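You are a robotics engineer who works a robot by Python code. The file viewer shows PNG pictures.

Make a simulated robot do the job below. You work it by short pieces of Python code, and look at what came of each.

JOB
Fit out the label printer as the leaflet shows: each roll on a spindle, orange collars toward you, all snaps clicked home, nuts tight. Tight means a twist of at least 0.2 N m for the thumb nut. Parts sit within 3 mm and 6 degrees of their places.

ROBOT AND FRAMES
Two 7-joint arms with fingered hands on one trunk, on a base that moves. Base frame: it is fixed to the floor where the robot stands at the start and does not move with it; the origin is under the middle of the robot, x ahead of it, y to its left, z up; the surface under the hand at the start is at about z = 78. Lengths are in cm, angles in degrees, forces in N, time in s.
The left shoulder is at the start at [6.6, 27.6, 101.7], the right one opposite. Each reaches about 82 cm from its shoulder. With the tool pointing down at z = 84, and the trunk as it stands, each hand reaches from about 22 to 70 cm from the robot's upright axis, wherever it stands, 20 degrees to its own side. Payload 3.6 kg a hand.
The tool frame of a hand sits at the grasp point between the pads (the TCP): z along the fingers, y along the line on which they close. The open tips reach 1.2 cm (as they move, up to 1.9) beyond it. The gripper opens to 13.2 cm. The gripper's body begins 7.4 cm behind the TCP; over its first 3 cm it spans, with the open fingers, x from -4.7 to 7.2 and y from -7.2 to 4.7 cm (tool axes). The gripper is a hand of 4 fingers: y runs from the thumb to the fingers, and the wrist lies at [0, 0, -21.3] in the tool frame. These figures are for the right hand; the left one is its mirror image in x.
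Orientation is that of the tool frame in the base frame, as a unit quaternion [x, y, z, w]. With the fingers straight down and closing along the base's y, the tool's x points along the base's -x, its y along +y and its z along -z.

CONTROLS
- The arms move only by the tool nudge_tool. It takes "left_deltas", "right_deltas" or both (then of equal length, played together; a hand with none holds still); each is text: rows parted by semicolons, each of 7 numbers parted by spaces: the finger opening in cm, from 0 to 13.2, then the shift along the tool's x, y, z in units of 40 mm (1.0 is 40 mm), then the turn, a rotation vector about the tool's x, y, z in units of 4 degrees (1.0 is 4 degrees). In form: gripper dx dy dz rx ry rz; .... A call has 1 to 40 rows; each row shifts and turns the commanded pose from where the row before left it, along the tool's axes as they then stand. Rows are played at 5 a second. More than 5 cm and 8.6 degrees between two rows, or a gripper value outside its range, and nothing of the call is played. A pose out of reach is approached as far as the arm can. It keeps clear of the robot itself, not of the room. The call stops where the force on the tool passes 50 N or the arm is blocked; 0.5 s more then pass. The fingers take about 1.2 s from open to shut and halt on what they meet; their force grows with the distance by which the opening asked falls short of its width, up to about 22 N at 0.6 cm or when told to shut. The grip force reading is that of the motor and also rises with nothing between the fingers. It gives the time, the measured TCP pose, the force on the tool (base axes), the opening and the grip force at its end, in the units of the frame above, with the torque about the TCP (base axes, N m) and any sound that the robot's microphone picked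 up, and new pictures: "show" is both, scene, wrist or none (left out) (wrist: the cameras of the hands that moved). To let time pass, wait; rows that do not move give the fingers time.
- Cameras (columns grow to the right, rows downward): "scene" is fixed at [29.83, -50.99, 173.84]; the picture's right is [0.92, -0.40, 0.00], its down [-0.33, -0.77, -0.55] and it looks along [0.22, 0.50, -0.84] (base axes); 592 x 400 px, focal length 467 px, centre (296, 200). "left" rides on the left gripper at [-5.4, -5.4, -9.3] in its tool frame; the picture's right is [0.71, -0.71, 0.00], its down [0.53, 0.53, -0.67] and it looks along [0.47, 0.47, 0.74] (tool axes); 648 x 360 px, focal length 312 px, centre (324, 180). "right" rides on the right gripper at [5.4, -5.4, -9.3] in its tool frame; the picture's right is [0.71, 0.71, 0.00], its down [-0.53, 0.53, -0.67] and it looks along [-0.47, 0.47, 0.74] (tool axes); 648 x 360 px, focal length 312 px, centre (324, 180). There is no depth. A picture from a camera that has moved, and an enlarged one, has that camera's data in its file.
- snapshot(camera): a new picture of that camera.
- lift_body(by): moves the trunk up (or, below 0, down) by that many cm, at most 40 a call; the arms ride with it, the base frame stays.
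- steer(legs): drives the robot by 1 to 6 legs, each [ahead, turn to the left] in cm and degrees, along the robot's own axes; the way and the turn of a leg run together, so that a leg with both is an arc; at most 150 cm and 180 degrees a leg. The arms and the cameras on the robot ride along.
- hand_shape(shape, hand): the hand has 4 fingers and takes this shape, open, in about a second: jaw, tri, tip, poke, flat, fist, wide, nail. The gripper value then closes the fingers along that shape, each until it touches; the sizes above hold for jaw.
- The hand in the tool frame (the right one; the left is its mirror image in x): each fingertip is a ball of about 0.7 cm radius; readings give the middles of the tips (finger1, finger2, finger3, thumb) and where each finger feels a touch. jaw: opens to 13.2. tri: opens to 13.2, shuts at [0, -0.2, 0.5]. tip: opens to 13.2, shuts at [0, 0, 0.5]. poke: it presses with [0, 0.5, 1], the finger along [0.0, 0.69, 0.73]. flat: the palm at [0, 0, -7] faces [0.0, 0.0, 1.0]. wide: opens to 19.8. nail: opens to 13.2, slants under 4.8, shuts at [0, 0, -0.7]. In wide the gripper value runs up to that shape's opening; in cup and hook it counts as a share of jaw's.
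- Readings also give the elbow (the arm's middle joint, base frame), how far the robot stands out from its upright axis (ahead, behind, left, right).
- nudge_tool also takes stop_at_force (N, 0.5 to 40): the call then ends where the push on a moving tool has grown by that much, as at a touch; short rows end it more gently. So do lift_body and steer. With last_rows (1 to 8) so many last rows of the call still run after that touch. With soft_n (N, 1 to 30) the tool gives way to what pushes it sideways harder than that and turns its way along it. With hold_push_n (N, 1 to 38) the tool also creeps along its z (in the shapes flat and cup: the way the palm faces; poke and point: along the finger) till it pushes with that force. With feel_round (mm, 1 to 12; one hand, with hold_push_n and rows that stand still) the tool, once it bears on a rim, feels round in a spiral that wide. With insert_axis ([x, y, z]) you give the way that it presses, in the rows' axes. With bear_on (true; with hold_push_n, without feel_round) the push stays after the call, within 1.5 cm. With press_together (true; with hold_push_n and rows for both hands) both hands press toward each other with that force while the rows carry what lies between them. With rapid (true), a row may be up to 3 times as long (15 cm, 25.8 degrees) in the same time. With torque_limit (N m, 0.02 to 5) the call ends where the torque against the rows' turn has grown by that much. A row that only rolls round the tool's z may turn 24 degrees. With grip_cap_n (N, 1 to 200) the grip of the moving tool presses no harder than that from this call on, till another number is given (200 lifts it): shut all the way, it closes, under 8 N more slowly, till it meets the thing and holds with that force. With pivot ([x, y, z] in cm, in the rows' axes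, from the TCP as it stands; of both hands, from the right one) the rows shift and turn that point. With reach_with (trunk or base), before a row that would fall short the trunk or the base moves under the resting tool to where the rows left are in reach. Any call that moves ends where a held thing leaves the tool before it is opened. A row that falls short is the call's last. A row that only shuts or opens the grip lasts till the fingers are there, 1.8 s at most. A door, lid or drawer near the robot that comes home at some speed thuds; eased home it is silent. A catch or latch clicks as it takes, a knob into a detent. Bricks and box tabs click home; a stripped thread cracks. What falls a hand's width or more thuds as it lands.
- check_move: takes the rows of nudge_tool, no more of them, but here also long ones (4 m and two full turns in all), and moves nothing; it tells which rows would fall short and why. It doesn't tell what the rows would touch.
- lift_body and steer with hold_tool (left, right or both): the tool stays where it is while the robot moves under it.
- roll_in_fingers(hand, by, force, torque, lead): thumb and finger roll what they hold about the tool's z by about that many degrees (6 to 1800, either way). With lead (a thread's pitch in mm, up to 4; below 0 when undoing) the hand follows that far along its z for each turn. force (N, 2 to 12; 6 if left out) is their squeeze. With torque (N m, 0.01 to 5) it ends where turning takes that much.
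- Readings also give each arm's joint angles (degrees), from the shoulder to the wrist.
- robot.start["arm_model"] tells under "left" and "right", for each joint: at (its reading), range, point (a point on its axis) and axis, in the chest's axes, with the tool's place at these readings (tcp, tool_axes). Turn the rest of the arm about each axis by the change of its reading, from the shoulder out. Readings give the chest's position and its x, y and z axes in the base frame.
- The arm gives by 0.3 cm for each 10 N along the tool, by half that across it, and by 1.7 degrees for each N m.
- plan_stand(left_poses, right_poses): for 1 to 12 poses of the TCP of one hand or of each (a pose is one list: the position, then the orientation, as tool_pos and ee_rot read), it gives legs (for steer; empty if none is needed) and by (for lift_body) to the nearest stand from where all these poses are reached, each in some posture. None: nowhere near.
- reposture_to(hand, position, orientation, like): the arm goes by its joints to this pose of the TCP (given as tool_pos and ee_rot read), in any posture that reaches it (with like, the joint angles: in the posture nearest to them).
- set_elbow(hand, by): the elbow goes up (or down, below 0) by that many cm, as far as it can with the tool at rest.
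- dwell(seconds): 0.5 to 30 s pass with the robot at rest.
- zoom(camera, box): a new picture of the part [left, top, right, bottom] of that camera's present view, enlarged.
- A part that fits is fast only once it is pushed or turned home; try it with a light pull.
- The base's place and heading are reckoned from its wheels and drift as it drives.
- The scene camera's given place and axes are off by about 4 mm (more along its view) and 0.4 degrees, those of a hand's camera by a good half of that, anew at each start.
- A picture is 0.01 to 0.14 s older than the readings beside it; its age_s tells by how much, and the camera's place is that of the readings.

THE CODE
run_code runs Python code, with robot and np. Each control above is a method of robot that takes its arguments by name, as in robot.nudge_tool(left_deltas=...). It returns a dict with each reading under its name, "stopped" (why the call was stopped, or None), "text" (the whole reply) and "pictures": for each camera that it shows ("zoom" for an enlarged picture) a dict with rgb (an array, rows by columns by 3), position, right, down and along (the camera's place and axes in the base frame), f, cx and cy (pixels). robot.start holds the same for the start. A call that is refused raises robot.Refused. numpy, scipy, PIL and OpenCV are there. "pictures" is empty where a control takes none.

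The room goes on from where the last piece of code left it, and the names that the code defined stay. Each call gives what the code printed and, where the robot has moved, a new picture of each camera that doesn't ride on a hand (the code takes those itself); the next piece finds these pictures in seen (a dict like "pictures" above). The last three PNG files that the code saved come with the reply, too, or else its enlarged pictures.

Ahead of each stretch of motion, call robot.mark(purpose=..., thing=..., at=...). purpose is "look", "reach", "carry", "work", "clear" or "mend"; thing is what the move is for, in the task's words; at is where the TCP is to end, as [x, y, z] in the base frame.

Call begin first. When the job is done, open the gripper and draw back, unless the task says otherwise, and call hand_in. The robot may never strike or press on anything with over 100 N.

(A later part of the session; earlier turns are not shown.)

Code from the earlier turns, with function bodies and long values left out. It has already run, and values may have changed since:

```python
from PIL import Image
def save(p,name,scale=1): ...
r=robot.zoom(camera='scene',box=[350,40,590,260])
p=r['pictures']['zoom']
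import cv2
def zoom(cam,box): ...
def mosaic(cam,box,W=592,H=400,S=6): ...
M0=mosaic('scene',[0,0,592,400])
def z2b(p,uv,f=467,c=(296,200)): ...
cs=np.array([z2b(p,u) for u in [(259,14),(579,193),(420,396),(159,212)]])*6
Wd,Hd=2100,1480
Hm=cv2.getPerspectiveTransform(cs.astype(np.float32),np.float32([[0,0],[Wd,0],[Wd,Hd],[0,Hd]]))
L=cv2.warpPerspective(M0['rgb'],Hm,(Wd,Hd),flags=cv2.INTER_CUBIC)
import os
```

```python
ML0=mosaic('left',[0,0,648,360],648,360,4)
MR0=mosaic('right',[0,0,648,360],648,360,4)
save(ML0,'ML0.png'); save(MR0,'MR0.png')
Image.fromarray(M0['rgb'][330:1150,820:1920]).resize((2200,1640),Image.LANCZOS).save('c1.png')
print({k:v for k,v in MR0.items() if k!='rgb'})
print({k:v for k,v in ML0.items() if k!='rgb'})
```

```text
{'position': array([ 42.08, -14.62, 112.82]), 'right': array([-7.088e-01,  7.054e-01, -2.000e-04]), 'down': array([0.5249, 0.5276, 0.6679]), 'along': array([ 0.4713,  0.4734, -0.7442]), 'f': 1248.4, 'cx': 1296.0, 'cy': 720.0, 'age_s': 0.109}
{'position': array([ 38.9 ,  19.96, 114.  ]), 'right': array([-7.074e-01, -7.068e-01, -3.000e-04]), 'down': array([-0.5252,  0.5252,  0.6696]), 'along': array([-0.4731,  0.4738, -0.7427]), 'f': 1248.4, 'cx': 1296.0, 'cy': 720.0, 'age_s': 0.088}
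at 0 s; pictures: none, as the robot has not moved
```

View /workdir/runs/start0/MR0.png

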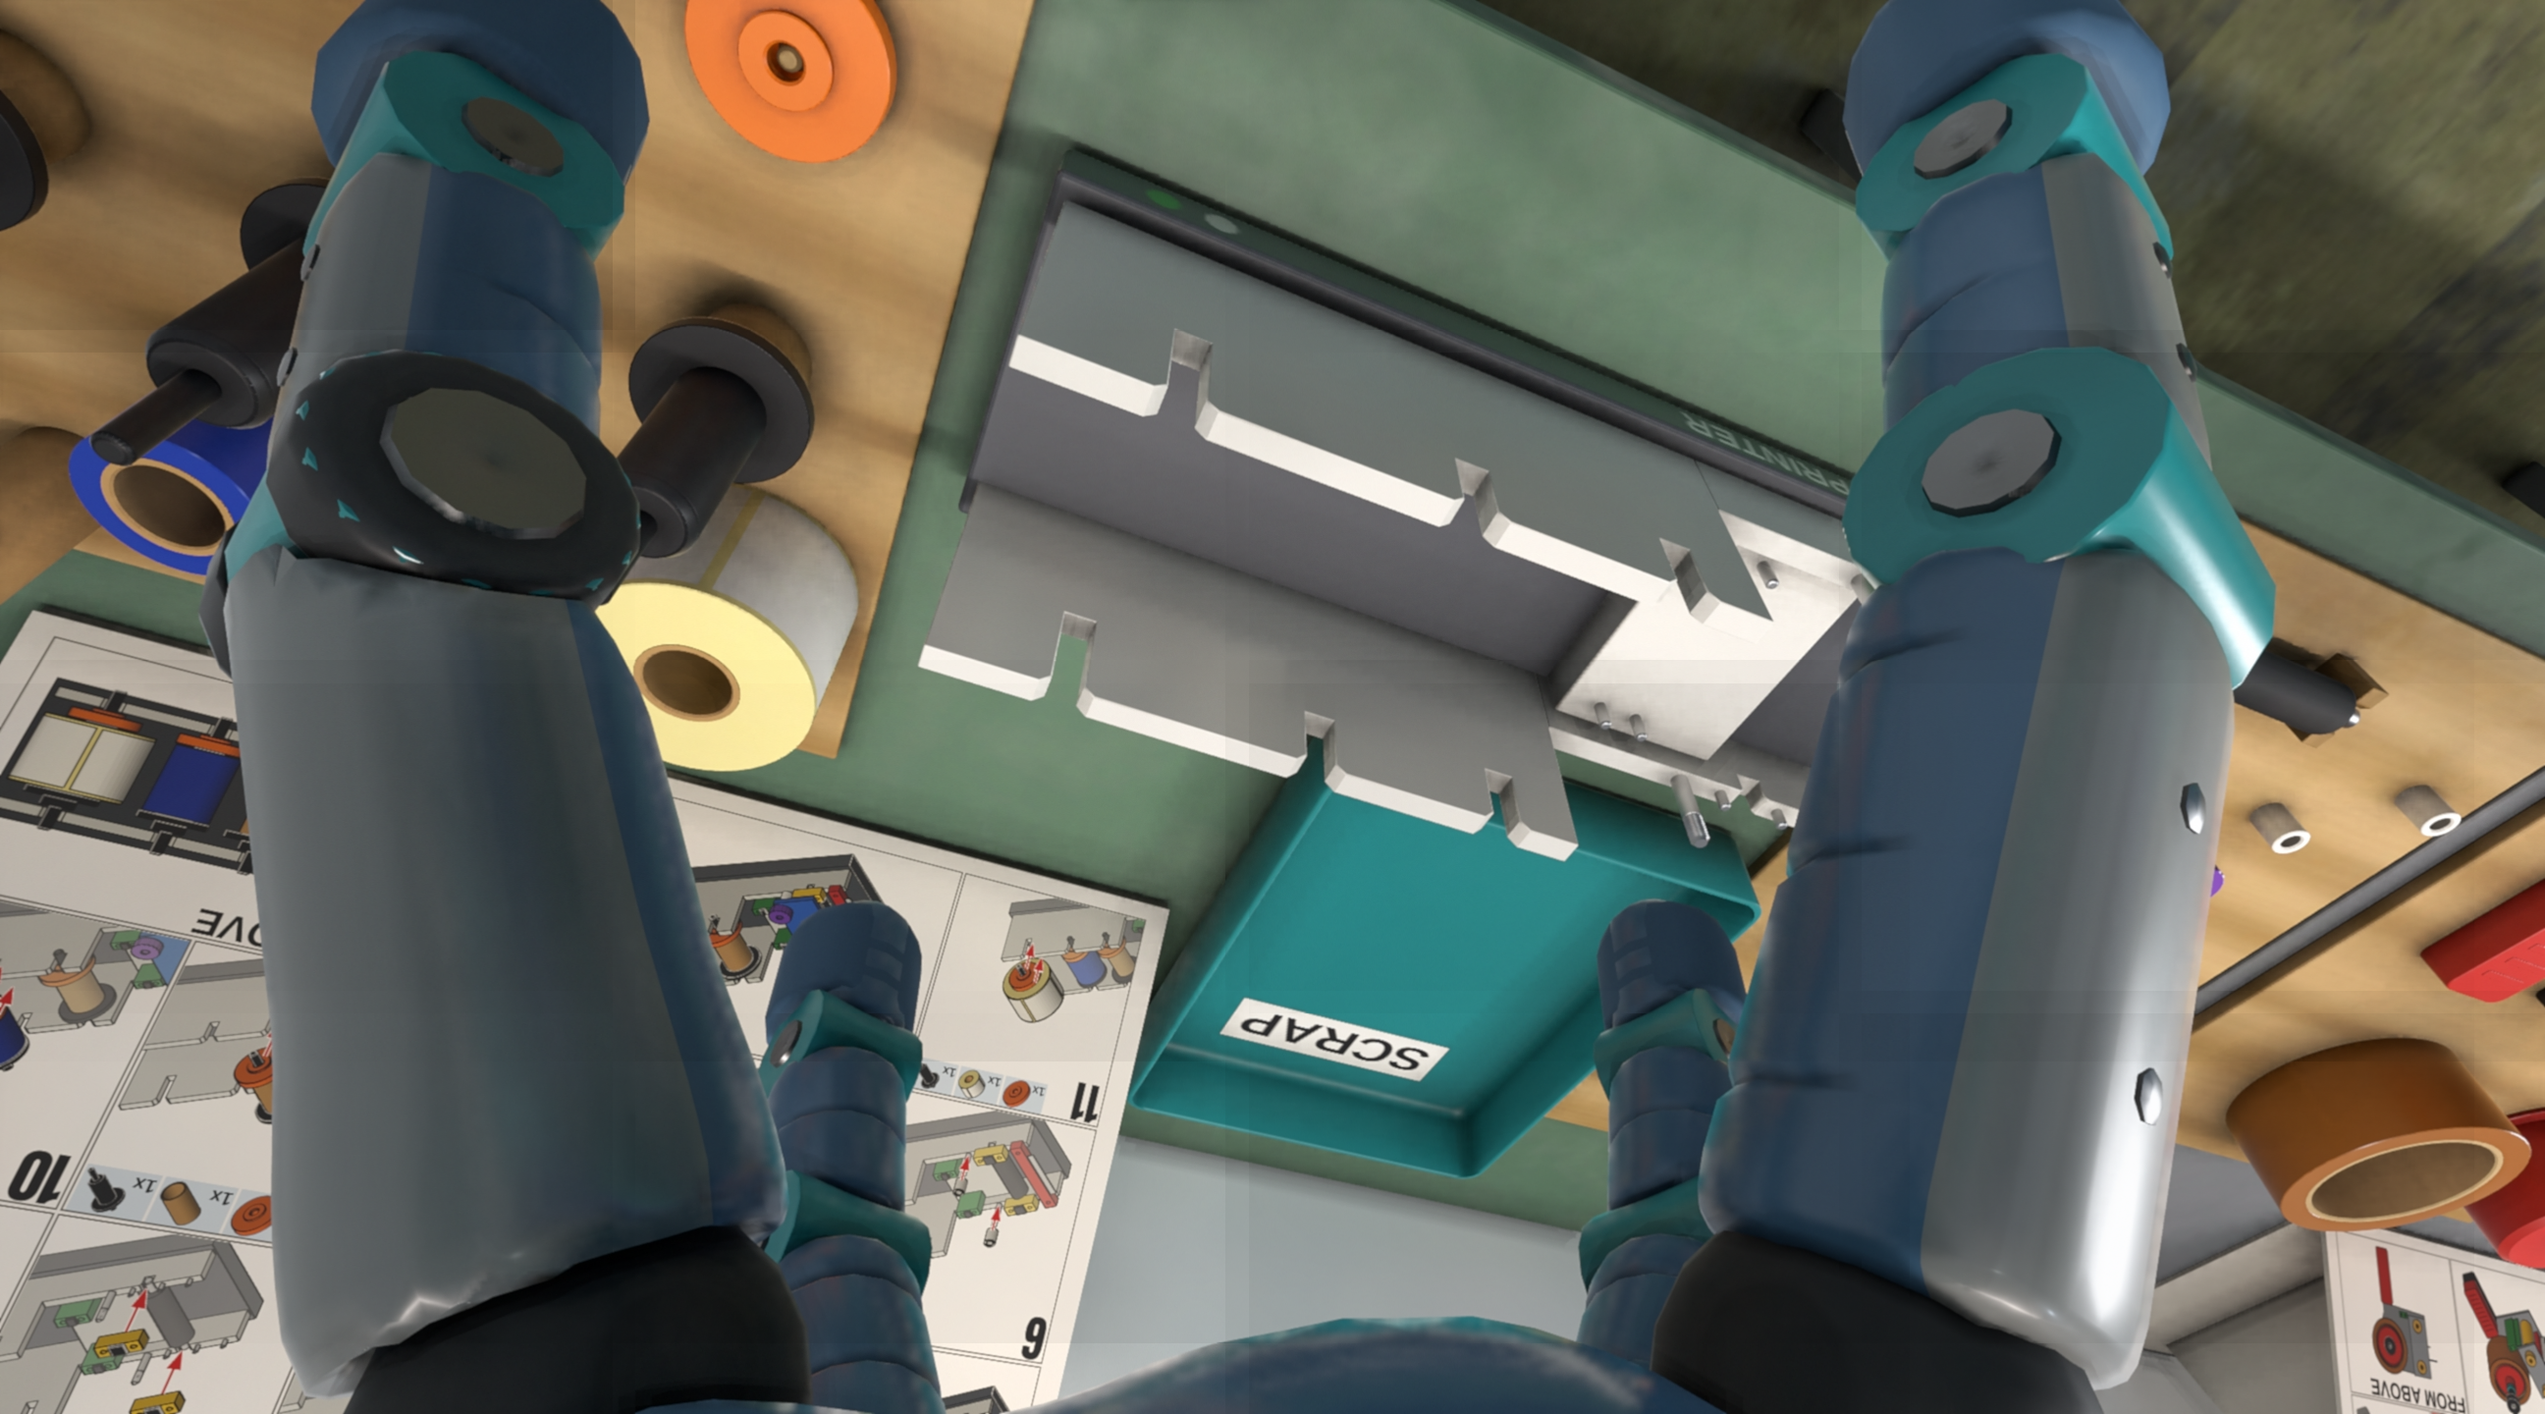

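View /workdir/runs/start0/ML0.png

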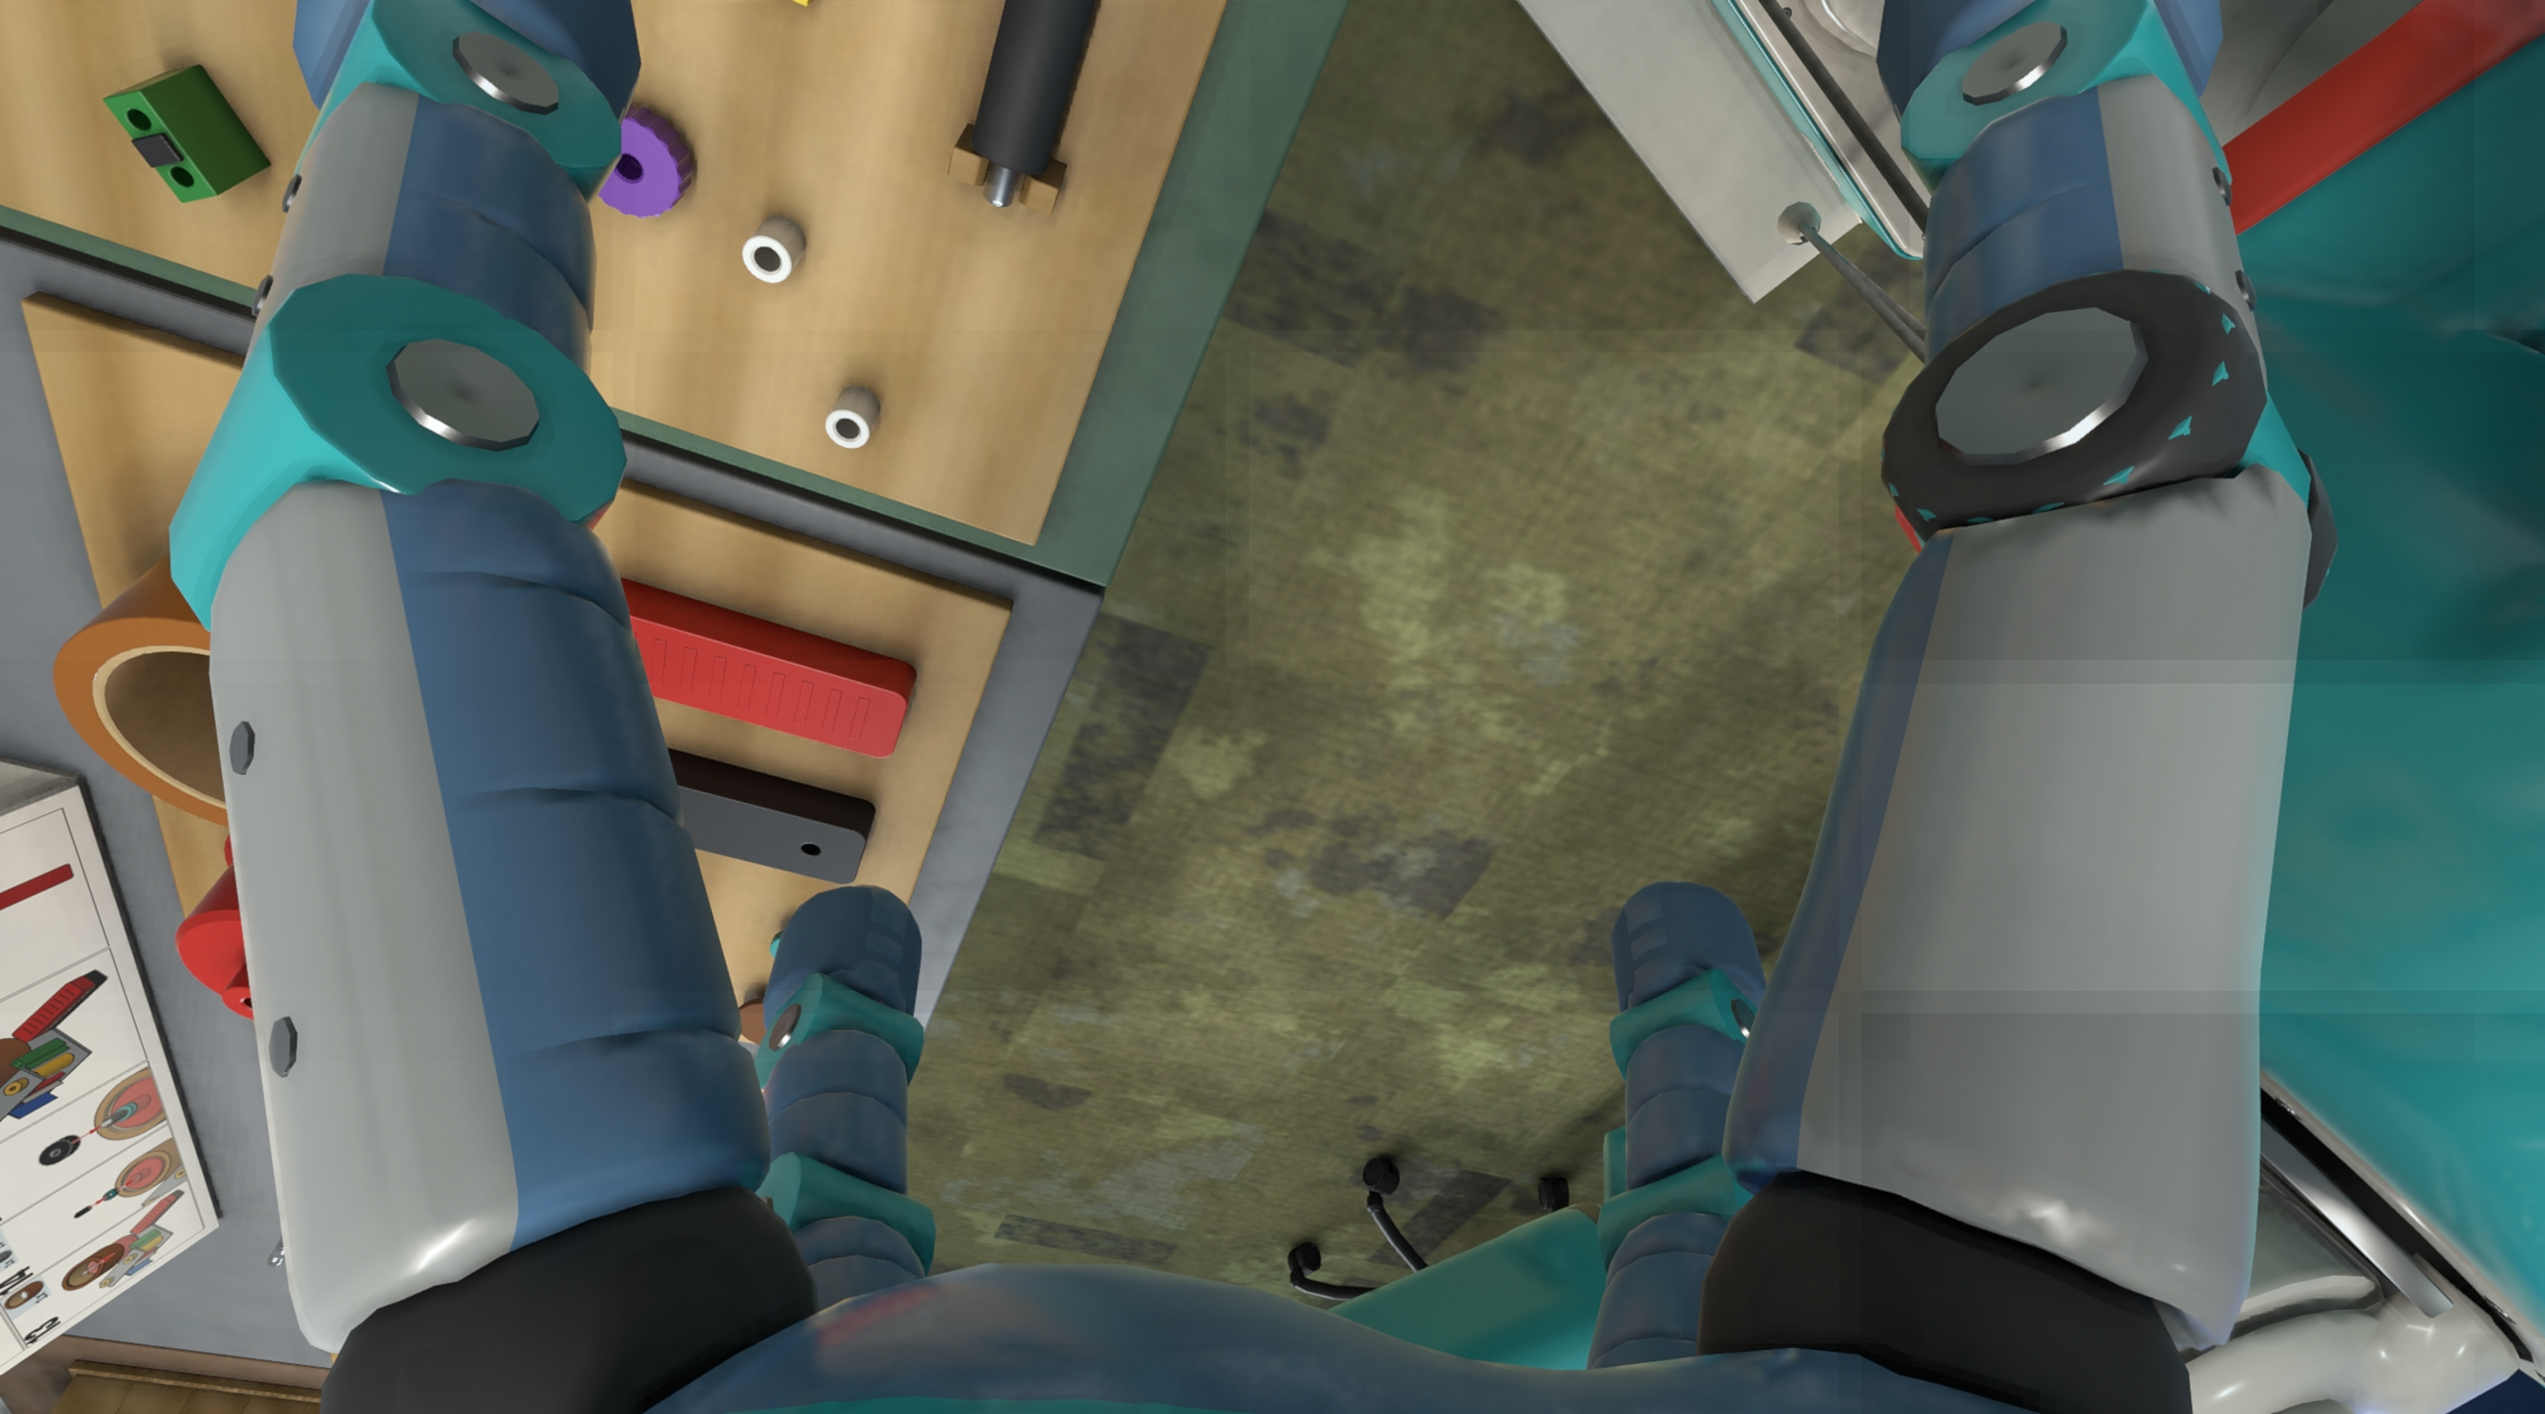

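View /workdir/runs/start0/c1.png

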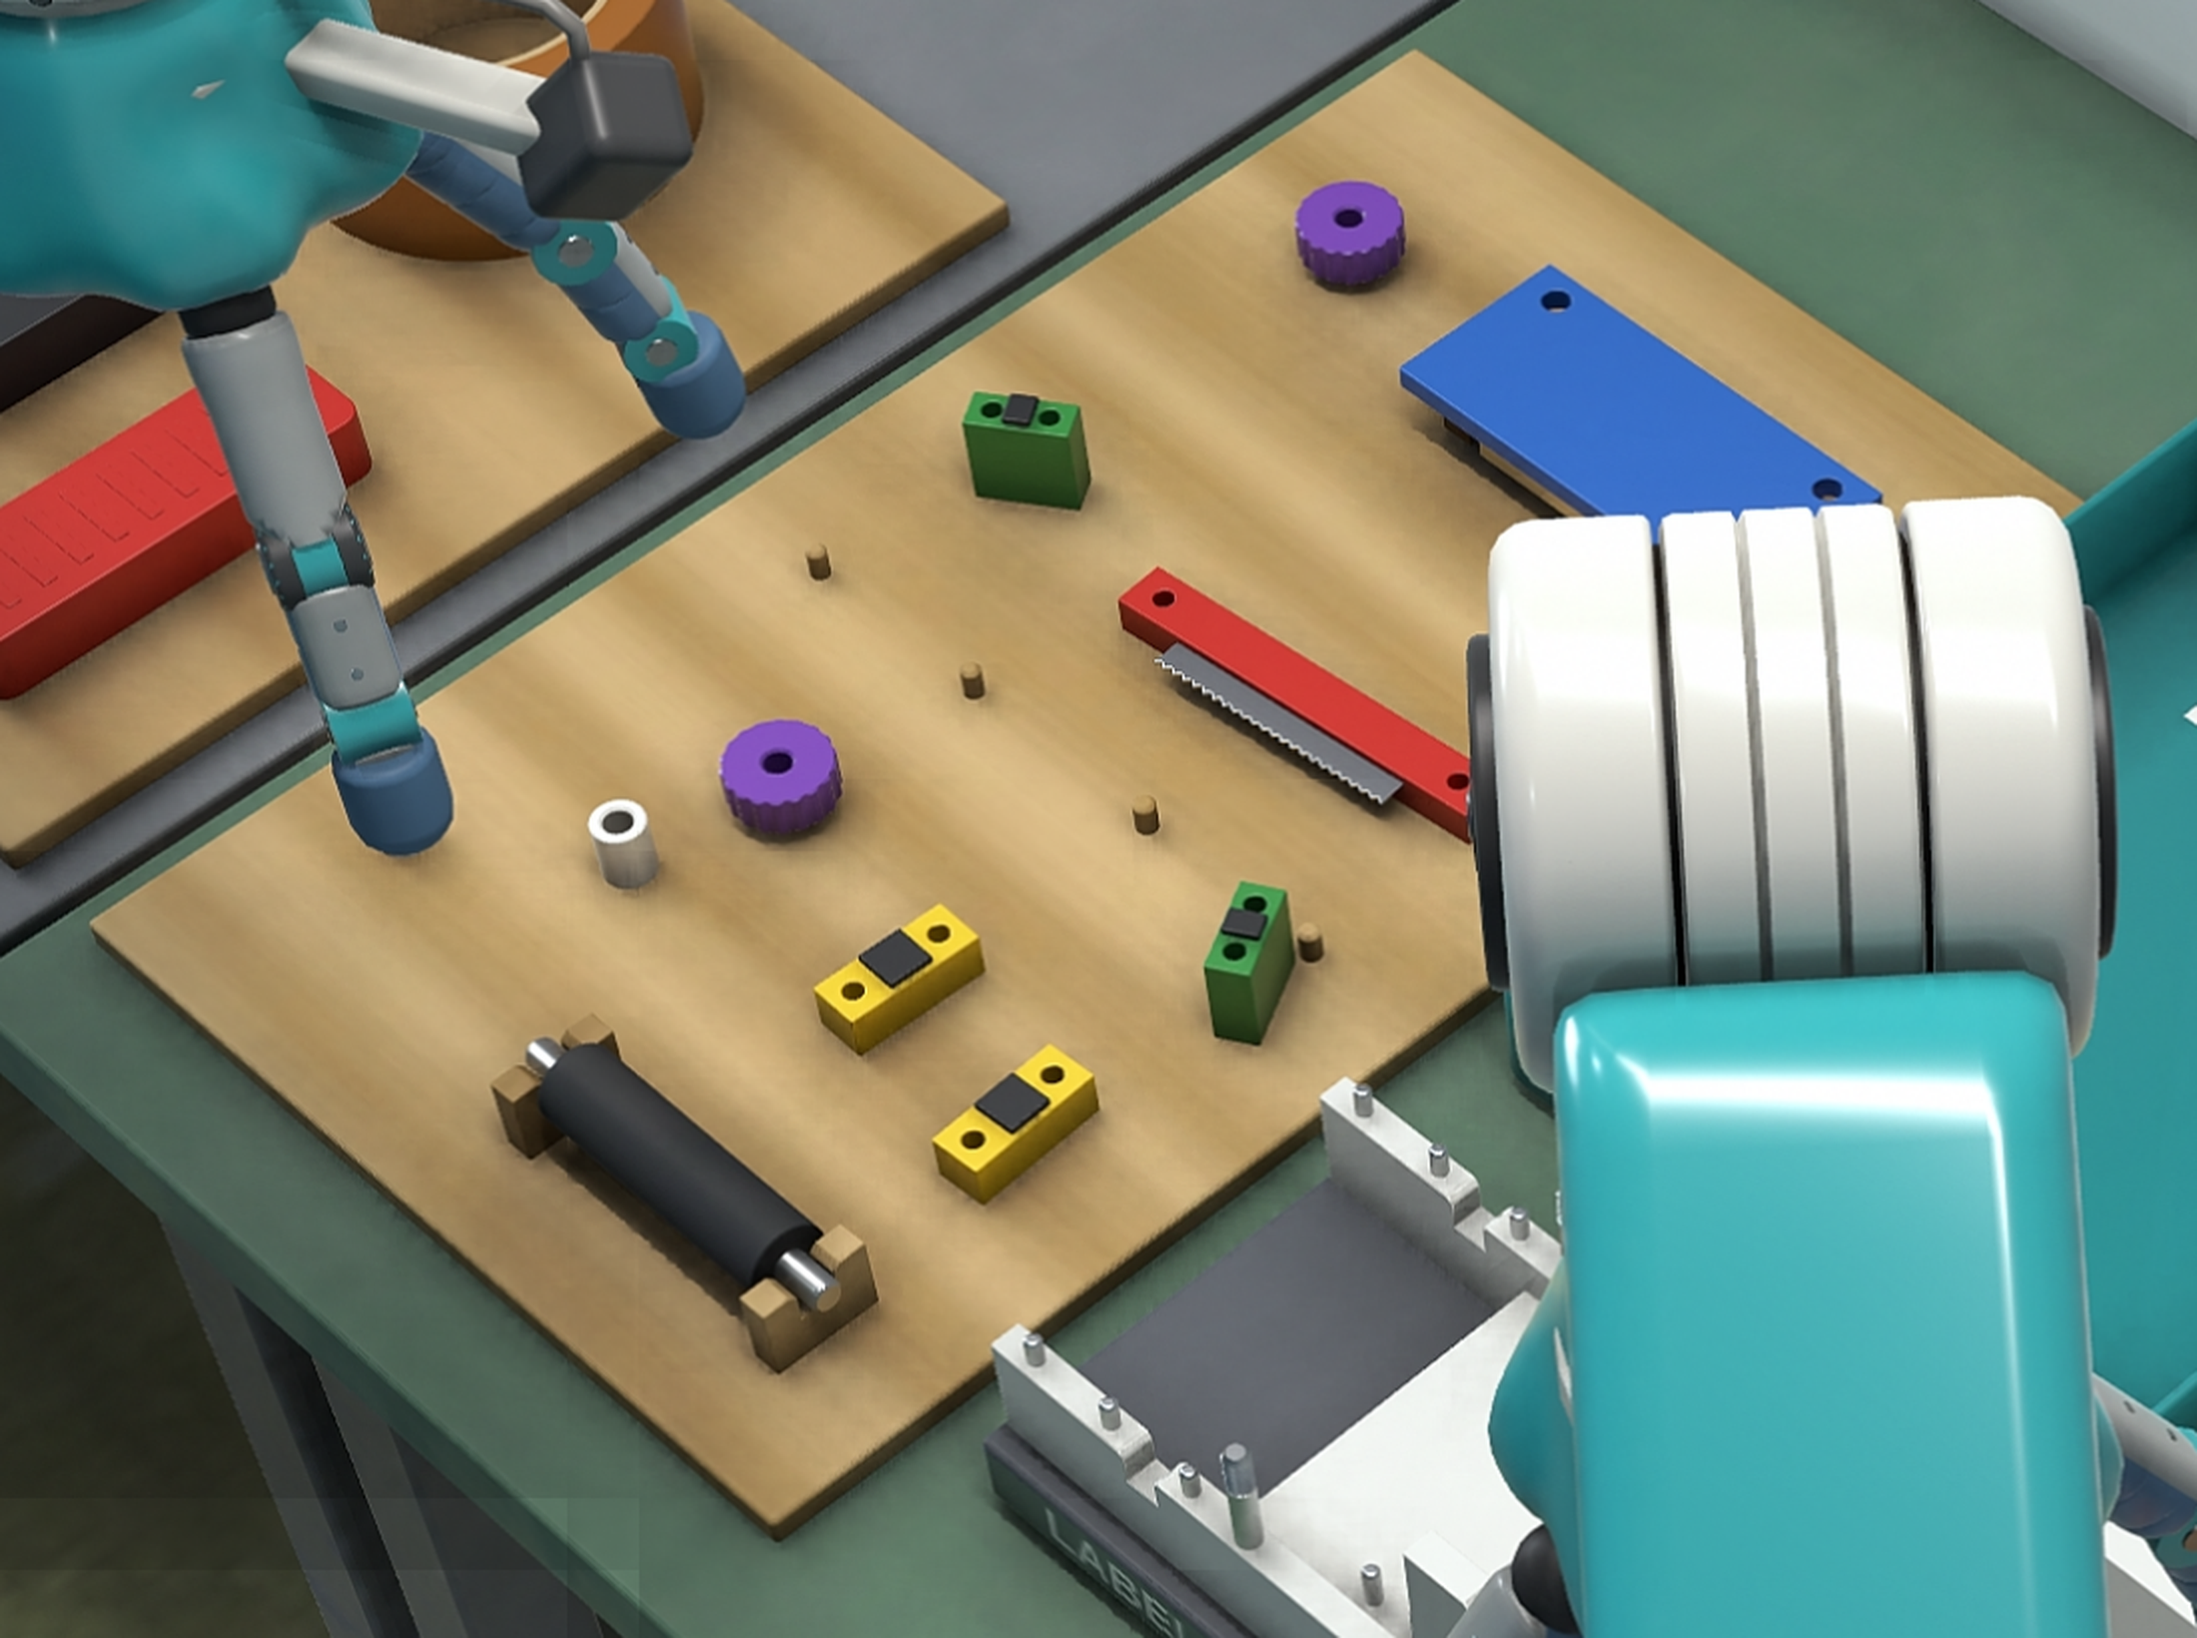

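```python
from scipy.spatial.transform import Rotation as Rot
from scipy.optimize import least_squares
np.set_printoptions(precision=3,suppress=True,linewidth=160)
def ray(p,uv):
    d=p['along']+p['right']*(uv[0]-p['cx'])/p['f']+p['down']*(uv[1]-p['cy'])/p['f']
    return np.array(p['position'],float),d/np.linalg.norm(d)
def onz(p,uv,z):
    o,d=ray(p,uv); return o+d*(z-o[2])/d[2]
def proj(p,X):
    X=np.asarray(X,float)-p['position']
    Rm=np.array([p['right'],p['down'],p['along']]).T
    c=X@np.linalg.inv(Rm).T
    return np.stack([p['cx']+p['f']*c[...,0]/c[...,2],p['cy']+p['f']*c[...,1]/c[...,2]],-1)
def tri(obs):
    A=np.zeros((3,3));b=np.zeros(3)
    for p,uv in obs:
        o,d=ray(p,uv); P=np.eye(3)-np.outer(d,d); w=1; A+=P*w; b+=P@o*w
    X=np.linalg.solve(A,b)
    return X,[round(float(np.linalg.norm(np.cross(X-ray(p,uv)[0],ray(p,uv)[1]))),3) for p,uv in obs]
def crop(p,box,name=None,S=2,grid=20):
    x0,y0,x1,y1=[int(v) for v in box]
    im=Image.fromarray(p['rgb']).crop((x0,y0,x1,y1)).resize((int((x1-x0)*S),int((y1-y0)*S)),Image.BICUBIC)
    a=np.array(im).copy()
    if grid:
        for x in range((x0//grid+1)*grid,x1,grid):
            X=int((x-x0+0.5)*S); cv2.line(a,(X,0),(X,8),(255,0,0),1); 
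            if x%(grid*2)==0: cv2.putText(a,str(x),(X-14,20),0,0.38,(255,0,0),1,cv2.LINE_AA)
        for y in range((y0//grid+1)*grid,y1,grid):
            Y=int((y-y0+0.5)*S); cv2.line(a,(0,Y),(8,Y),(255,0,0),1)
            if y%(grid*2)==0: cv2.putText(a,str(y),(10,Y+4),0,0.38,(255,0,0),1,cv2.LINE_AA)
    if name: Image.fromarray(a).save(name)
    return a
k=2592/2576
c1=lambda u,v:(820+u/2,330+v/2)
m0=lambda u,v:(u*3552/2324,v*3552/2324)
kk=lambda u,v:(u*k,v*k)
print('spacer1 top',tri([(M0,c1(619,822)),(ML0,kk(776,261)),(MR0,kk(2318,852))]))
print('spacer1 top S+L',tri([(M0,c1(619,822)),(ML0,kk(776,261))]))
print('spacer1 top R+L',tri([(MR0,kk(2318,852)),(ML0,kk(776,261))]))
print('spacer2 top R+L',tri([(MR0,kk(2470,833)),(ML0,kk(857,433))]))
print('nut top',tri([(M0,c1(779,763)),(ML0,kk(637,172))]))
print('board corner',tri([(M0,c1(92,925)),(ML0,kk(1047,551))]))
print('green hole a',tri([(M0,c1(992,410)),(ML0,kk(184,179))]))
print('green hole b',tri([(M0,c1(1051,417)),(ML0,kk(141,120))]))
print('collar',tri([(M0,m0(1331,1087)),(MR0,kk(795,62))]))
print('roll',tri([(M0,m0(1527,847)),(MR0,kk(695,690))]))
print('far wall corner',tri([(M0,m0(1368,821)),(MR0,kk(930,674))]))
print('pin far cap',tri([(M0,c1(1521,1216)),(MR0,kk(1746,812))]))
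print('pin near green',tri([(M0,c1(1372,1573)),(MR0,kk(1793,589))]))
print('spindle2 tip',tri([(M0,m0(1601,1003)),(MR0,kk(113,452))]))
print('scrap',tri([(M0,m0(1265,350)),(MR0,kk(1490,1190))]))
```

```text
spacer1 top (array([38.635, 39.903, 79.757]), [1.212, 0.659, 0.602])
spacer1 top S+L (array([38.433, 41.007, 78.073]), [0.895, 0.895])
spacer1 top R+L (array([39.243, 39.488, 80.326]), [0.041, 0.041])
spacer2 top R+L (array([34.765, 42.589, 80.221]), [0.068, 0.068])
nut top (array([42.249, 40.464, 79.312]), [0.936, 0.936])
board corner (array([25.897, 46.112, 74.407]), [0.412, 0.412])
green hole a (array([48.398, 42.371, 86.644]), [0.788, 0.788])
green hole b (array([49.578, 42.072, 86.203]), [0.744, 0.744])
collar (array([ 54.842, -17.166,  82.133]), [0.563, 0.563])
roll (array([ 69.521, -10.397,  86.698]), [0.116, 0.116])
far wall corner (array([60.536, -7.656, 91.186]), [0.159, 0.159])
pin far cap (array([51.395, 16.695, 85.099]), [0.769, 0.769])
pin near green (array([46.38 , 13.03 , 80.826]), [0.782, 0.782])
spindle2 tip (array([ 66.228, -22.027,  91.793]), [0.276, 0.276])
scrap (array([74.274, 32.217, 84.316]), [0.694, 0.694])
at 0 s; pictures: none, as the robot has not moved
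```

```python
def corr(p,d):
    # d: [tx,ty,tz (cm, camera axes), rx,ry,rz (deg, camera axes)]
    Rm=np.array([p['right'],p['down'],p['along']]).T
    U,_,Vt=np.linalg.svd(Rm); Rm=U@Vt
    R2=Rm@Rot.from_rotvec(np.radians(d[3:6])).as_matrix()
    q=dict(p); q['position']=np.array(p['position'])+Rm@np.array(d[:3]); q['right'],q['down'],q['along']=R2.T
    return q
OBS={ # name: list of (cam, pic, uv)
'sp1':[('scene',M0,c1(619,822)),('left',ML0,kk(776,261)),('right',MR0,kk(2318,852))],
'sp2':[('right',MR0,kk(2470,833)),('left',ML0,kk(857,433))],
'nut1':[('scene',M0,c1(779,763)),('left',ML0,kk(637,172))],
'bc':[('scene',M0,c1(92,925)),('left',ML0,kk(1047,551))],
'ga':[('scene',M0,c1(992,410)),('left',ML0,kk(184,179))],
'gb':[('scene',M0,c1(1051,417)),('left',ML0,kk(141,120))],
'col':[('scene',M0,m0(1331,1087)),('right',MR0,kk(795,62))],
'roll':[('scene',M0,m0(1527,847)),('right',MR0,kk(695,690))],
'fw':[('scene',M0,m0(1368,821)),('right',MR0,kk(930,674))],
'pfc':[('scene',M0,c1(1521,1216)),('right',MR0,kk(1746,812))],
'png':[('scene',M0,c1(1372,1573)),('right',MR0,kk(1793,589))],
's2':[('scene',M0,m0(1601,1003)),('right',MR0,kk(113,452))],
'leafc':[('scene',M0,m0(1387,618)),('right',MR0,kk(1183,918))],
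'leafd':[('scene',M0,m0(1946,1013)),('right',MR0,kk(35,617))],
'b2c':[('scene',M0,m0(1532,782)),('right',MR0,kk(847,767))],
'blue':[('scene',M0,m0(1713,1007)),('right',MR0,kk(172,513))],
'tc':[('scene',M0,m0(523,538)),('left',ML0,kk(1119,594))],
'ob':[('scene',M0,m0(545,491)),('left',ML0,kk(1025,612))],
}
def BA(OBS,extra=None,verbose=True):
    names=list(OBS); X0=[tri([(p,uv) for c,p,uv in OBS[n]])[0] for n in names]
    cams=['scene','left','right']
    sig={'scene':[.4,.4,.8,.4,.4,.4],'left':[.22,.22,.3,.22,.22,.22],'right':[.22,.22,.3,.22,.22,.22]}
    def f(x):
        D={c:x[6*i:6*i+6] for i,c in enumerate(cams)}; r=[]
        for c in cams: r+=list(D[c]/sig[c])
        Xs=x[18:].reshape(-1,3)
        for n,X in zip(names,Xs):
            for c,p,uv in OBS[n]: r+=list((proj(corr(p,D[c]),X)-uv)/2.0)
        if extra: r+=extra(dict(zip(names,Xs)))
        return np.array(r)
    s=least_squares(f,np.r_[np.zeros(18),np.ravel(X0)],loss='soft_l1',f_scale=2)
    D={c:s.x[6*i:6*i+6] for i,c in enumerate(cams)}; Xs=dict(zip(names,s.x[18:].reshape(-1,3)))
    if verbose:
        for c in cams: print(c,D[c])
        for n in names: print(n,Xs[n],[np.round(proj(corr(p,D[c]),Xs[n])-uv,1).tolist() for c,p,uv in OBS[n]])
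    return D,Xs
D,Xs=BA(OBS,lambda X:[(X['sp1'][2]-X['sp2'][2])/.02,(X['ga'][2]-X['gb'][2])/.02,(X['bc'][2]-X['b2c'][2])/.03,(X['bc'][2]-X['ob'][2])/.3,(X['leafc'][2]-X['leafd'][2])/.03,(X['roll'][2]-X['blue'][2])/.5])
```

```text
scene [ 0.363  0.063 -0.165  0.316  0.52   0.318]
left [ 0.073 -0.023  0.078  0.016  0.062  0.02 ]
right [ 0.092  0.074  0.006  0.013 -0.031 -0.052]
sp1 [39.175 39.331 80.438] [[0.6, 0.2], [-0.2, 0.3], [0.1, -0.6]]
sp2 [34.746 42.318 80.437] [[-0.4, 0.9], [0.7, 0.2]]
nut1 [42.987 39.972 80.081] [[-0.7, 0.3], [-0.3, -0.2]]
bc [27.629 42.545 79.071] [[0.3, -2.1], [1.1, -0.4]]
ga [50.839 47.42  81.46 ] [[0.3, -0.7], [0.3, -0.1]]
gb [51.994 46.595 81.46 ] [[-0.1, 0.2], [-0.1, 0.0]]
col [ 55.977 -17.018  80.856] [[0.7, -0.8], [0.3, -0.6]]
roll [71.752 -9.845 84.775] [[-0.1, 2.1], [0.4, 1.5]]
fw [62.798 -6.592 88.721] [[-0.0, -0.4], [-0.1, -0.3]]
pfc [52.743 18.521 83.302] [[0.1, -0.0], [0.1, -0.0]]
png [46.912 12.039 82.281] [[0.6, -0.4], [0.3, -0.4]]
s2 [ 67.68  -22.143  90.883] [[-0.1, 0.2], [0.0, 0.1]]
leafc [75.073 12.19  78.882] [[-0.2, -0.1], [-0.3, -0.0]]
leafd [ 90.963 -26.518  78.883] [[0.0, 0.0], [0.1, -0.0]]
b2c [77.184 -3.047 79.07 ] [[-0.3, -1.5], [-0.6, -1.2]]
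blue [ 75.847 -22.676  84.754] [[-0.3, 1.0], [0.0, 0.8]]
tc [24.384 42.87  78.087] [[-0.3, -0.2], [0.0, -0.3]]
ob [26.793 44.901 79.538] [[-0.5, 2.5], [-1.4, 0.4]]
at 0 s; pictures: none, as the robot has not moved
```

```python
CAL=D
def C(cam,p): return corr(p,CAL[cam])
S0=C('scene',M0); L0=C('left',ML0); R0=C('right',MR0)
def ortho(p,c,ang,w,h,z,ppc=20,grid=True):
    # picture up = direction ang (deg), picture right = ang-90
    a=np.radians(ang); up=np.array([np.cos(a),np.sin(a),0]); rt=np.array([np.sin(a),-np.cos(a),0])
    U,V=np.meshgrid((np.arange(int(w*ppc))+.5)/ppc-w/2,h/2-(np.arange(int(h*ppc))+.5)/ppc)
    X=np.array([c[0],c[1],z])+U[...,None]*rt+V[...,None]*up
    uv=proj(p,X).astype(np.float32)
    return cv2.remap(p['rgb'],uv[...,0],uv[...,1],cv2.INTER_CUBIC)
Image.fromarray(crop(R0,[1450,430,1950,900],None,3)).save('a.png')
Image.fromarray(crop(S0,[1290,840,1690,1240],None,3)).save('b.png')
Image.fromarray(L[1120:1430,1260:2040]).resize((1950,775),Image.BICUBIC).save('c.png')
```

```text
at 0 s; pictures: a.png, b.png, c.png
```

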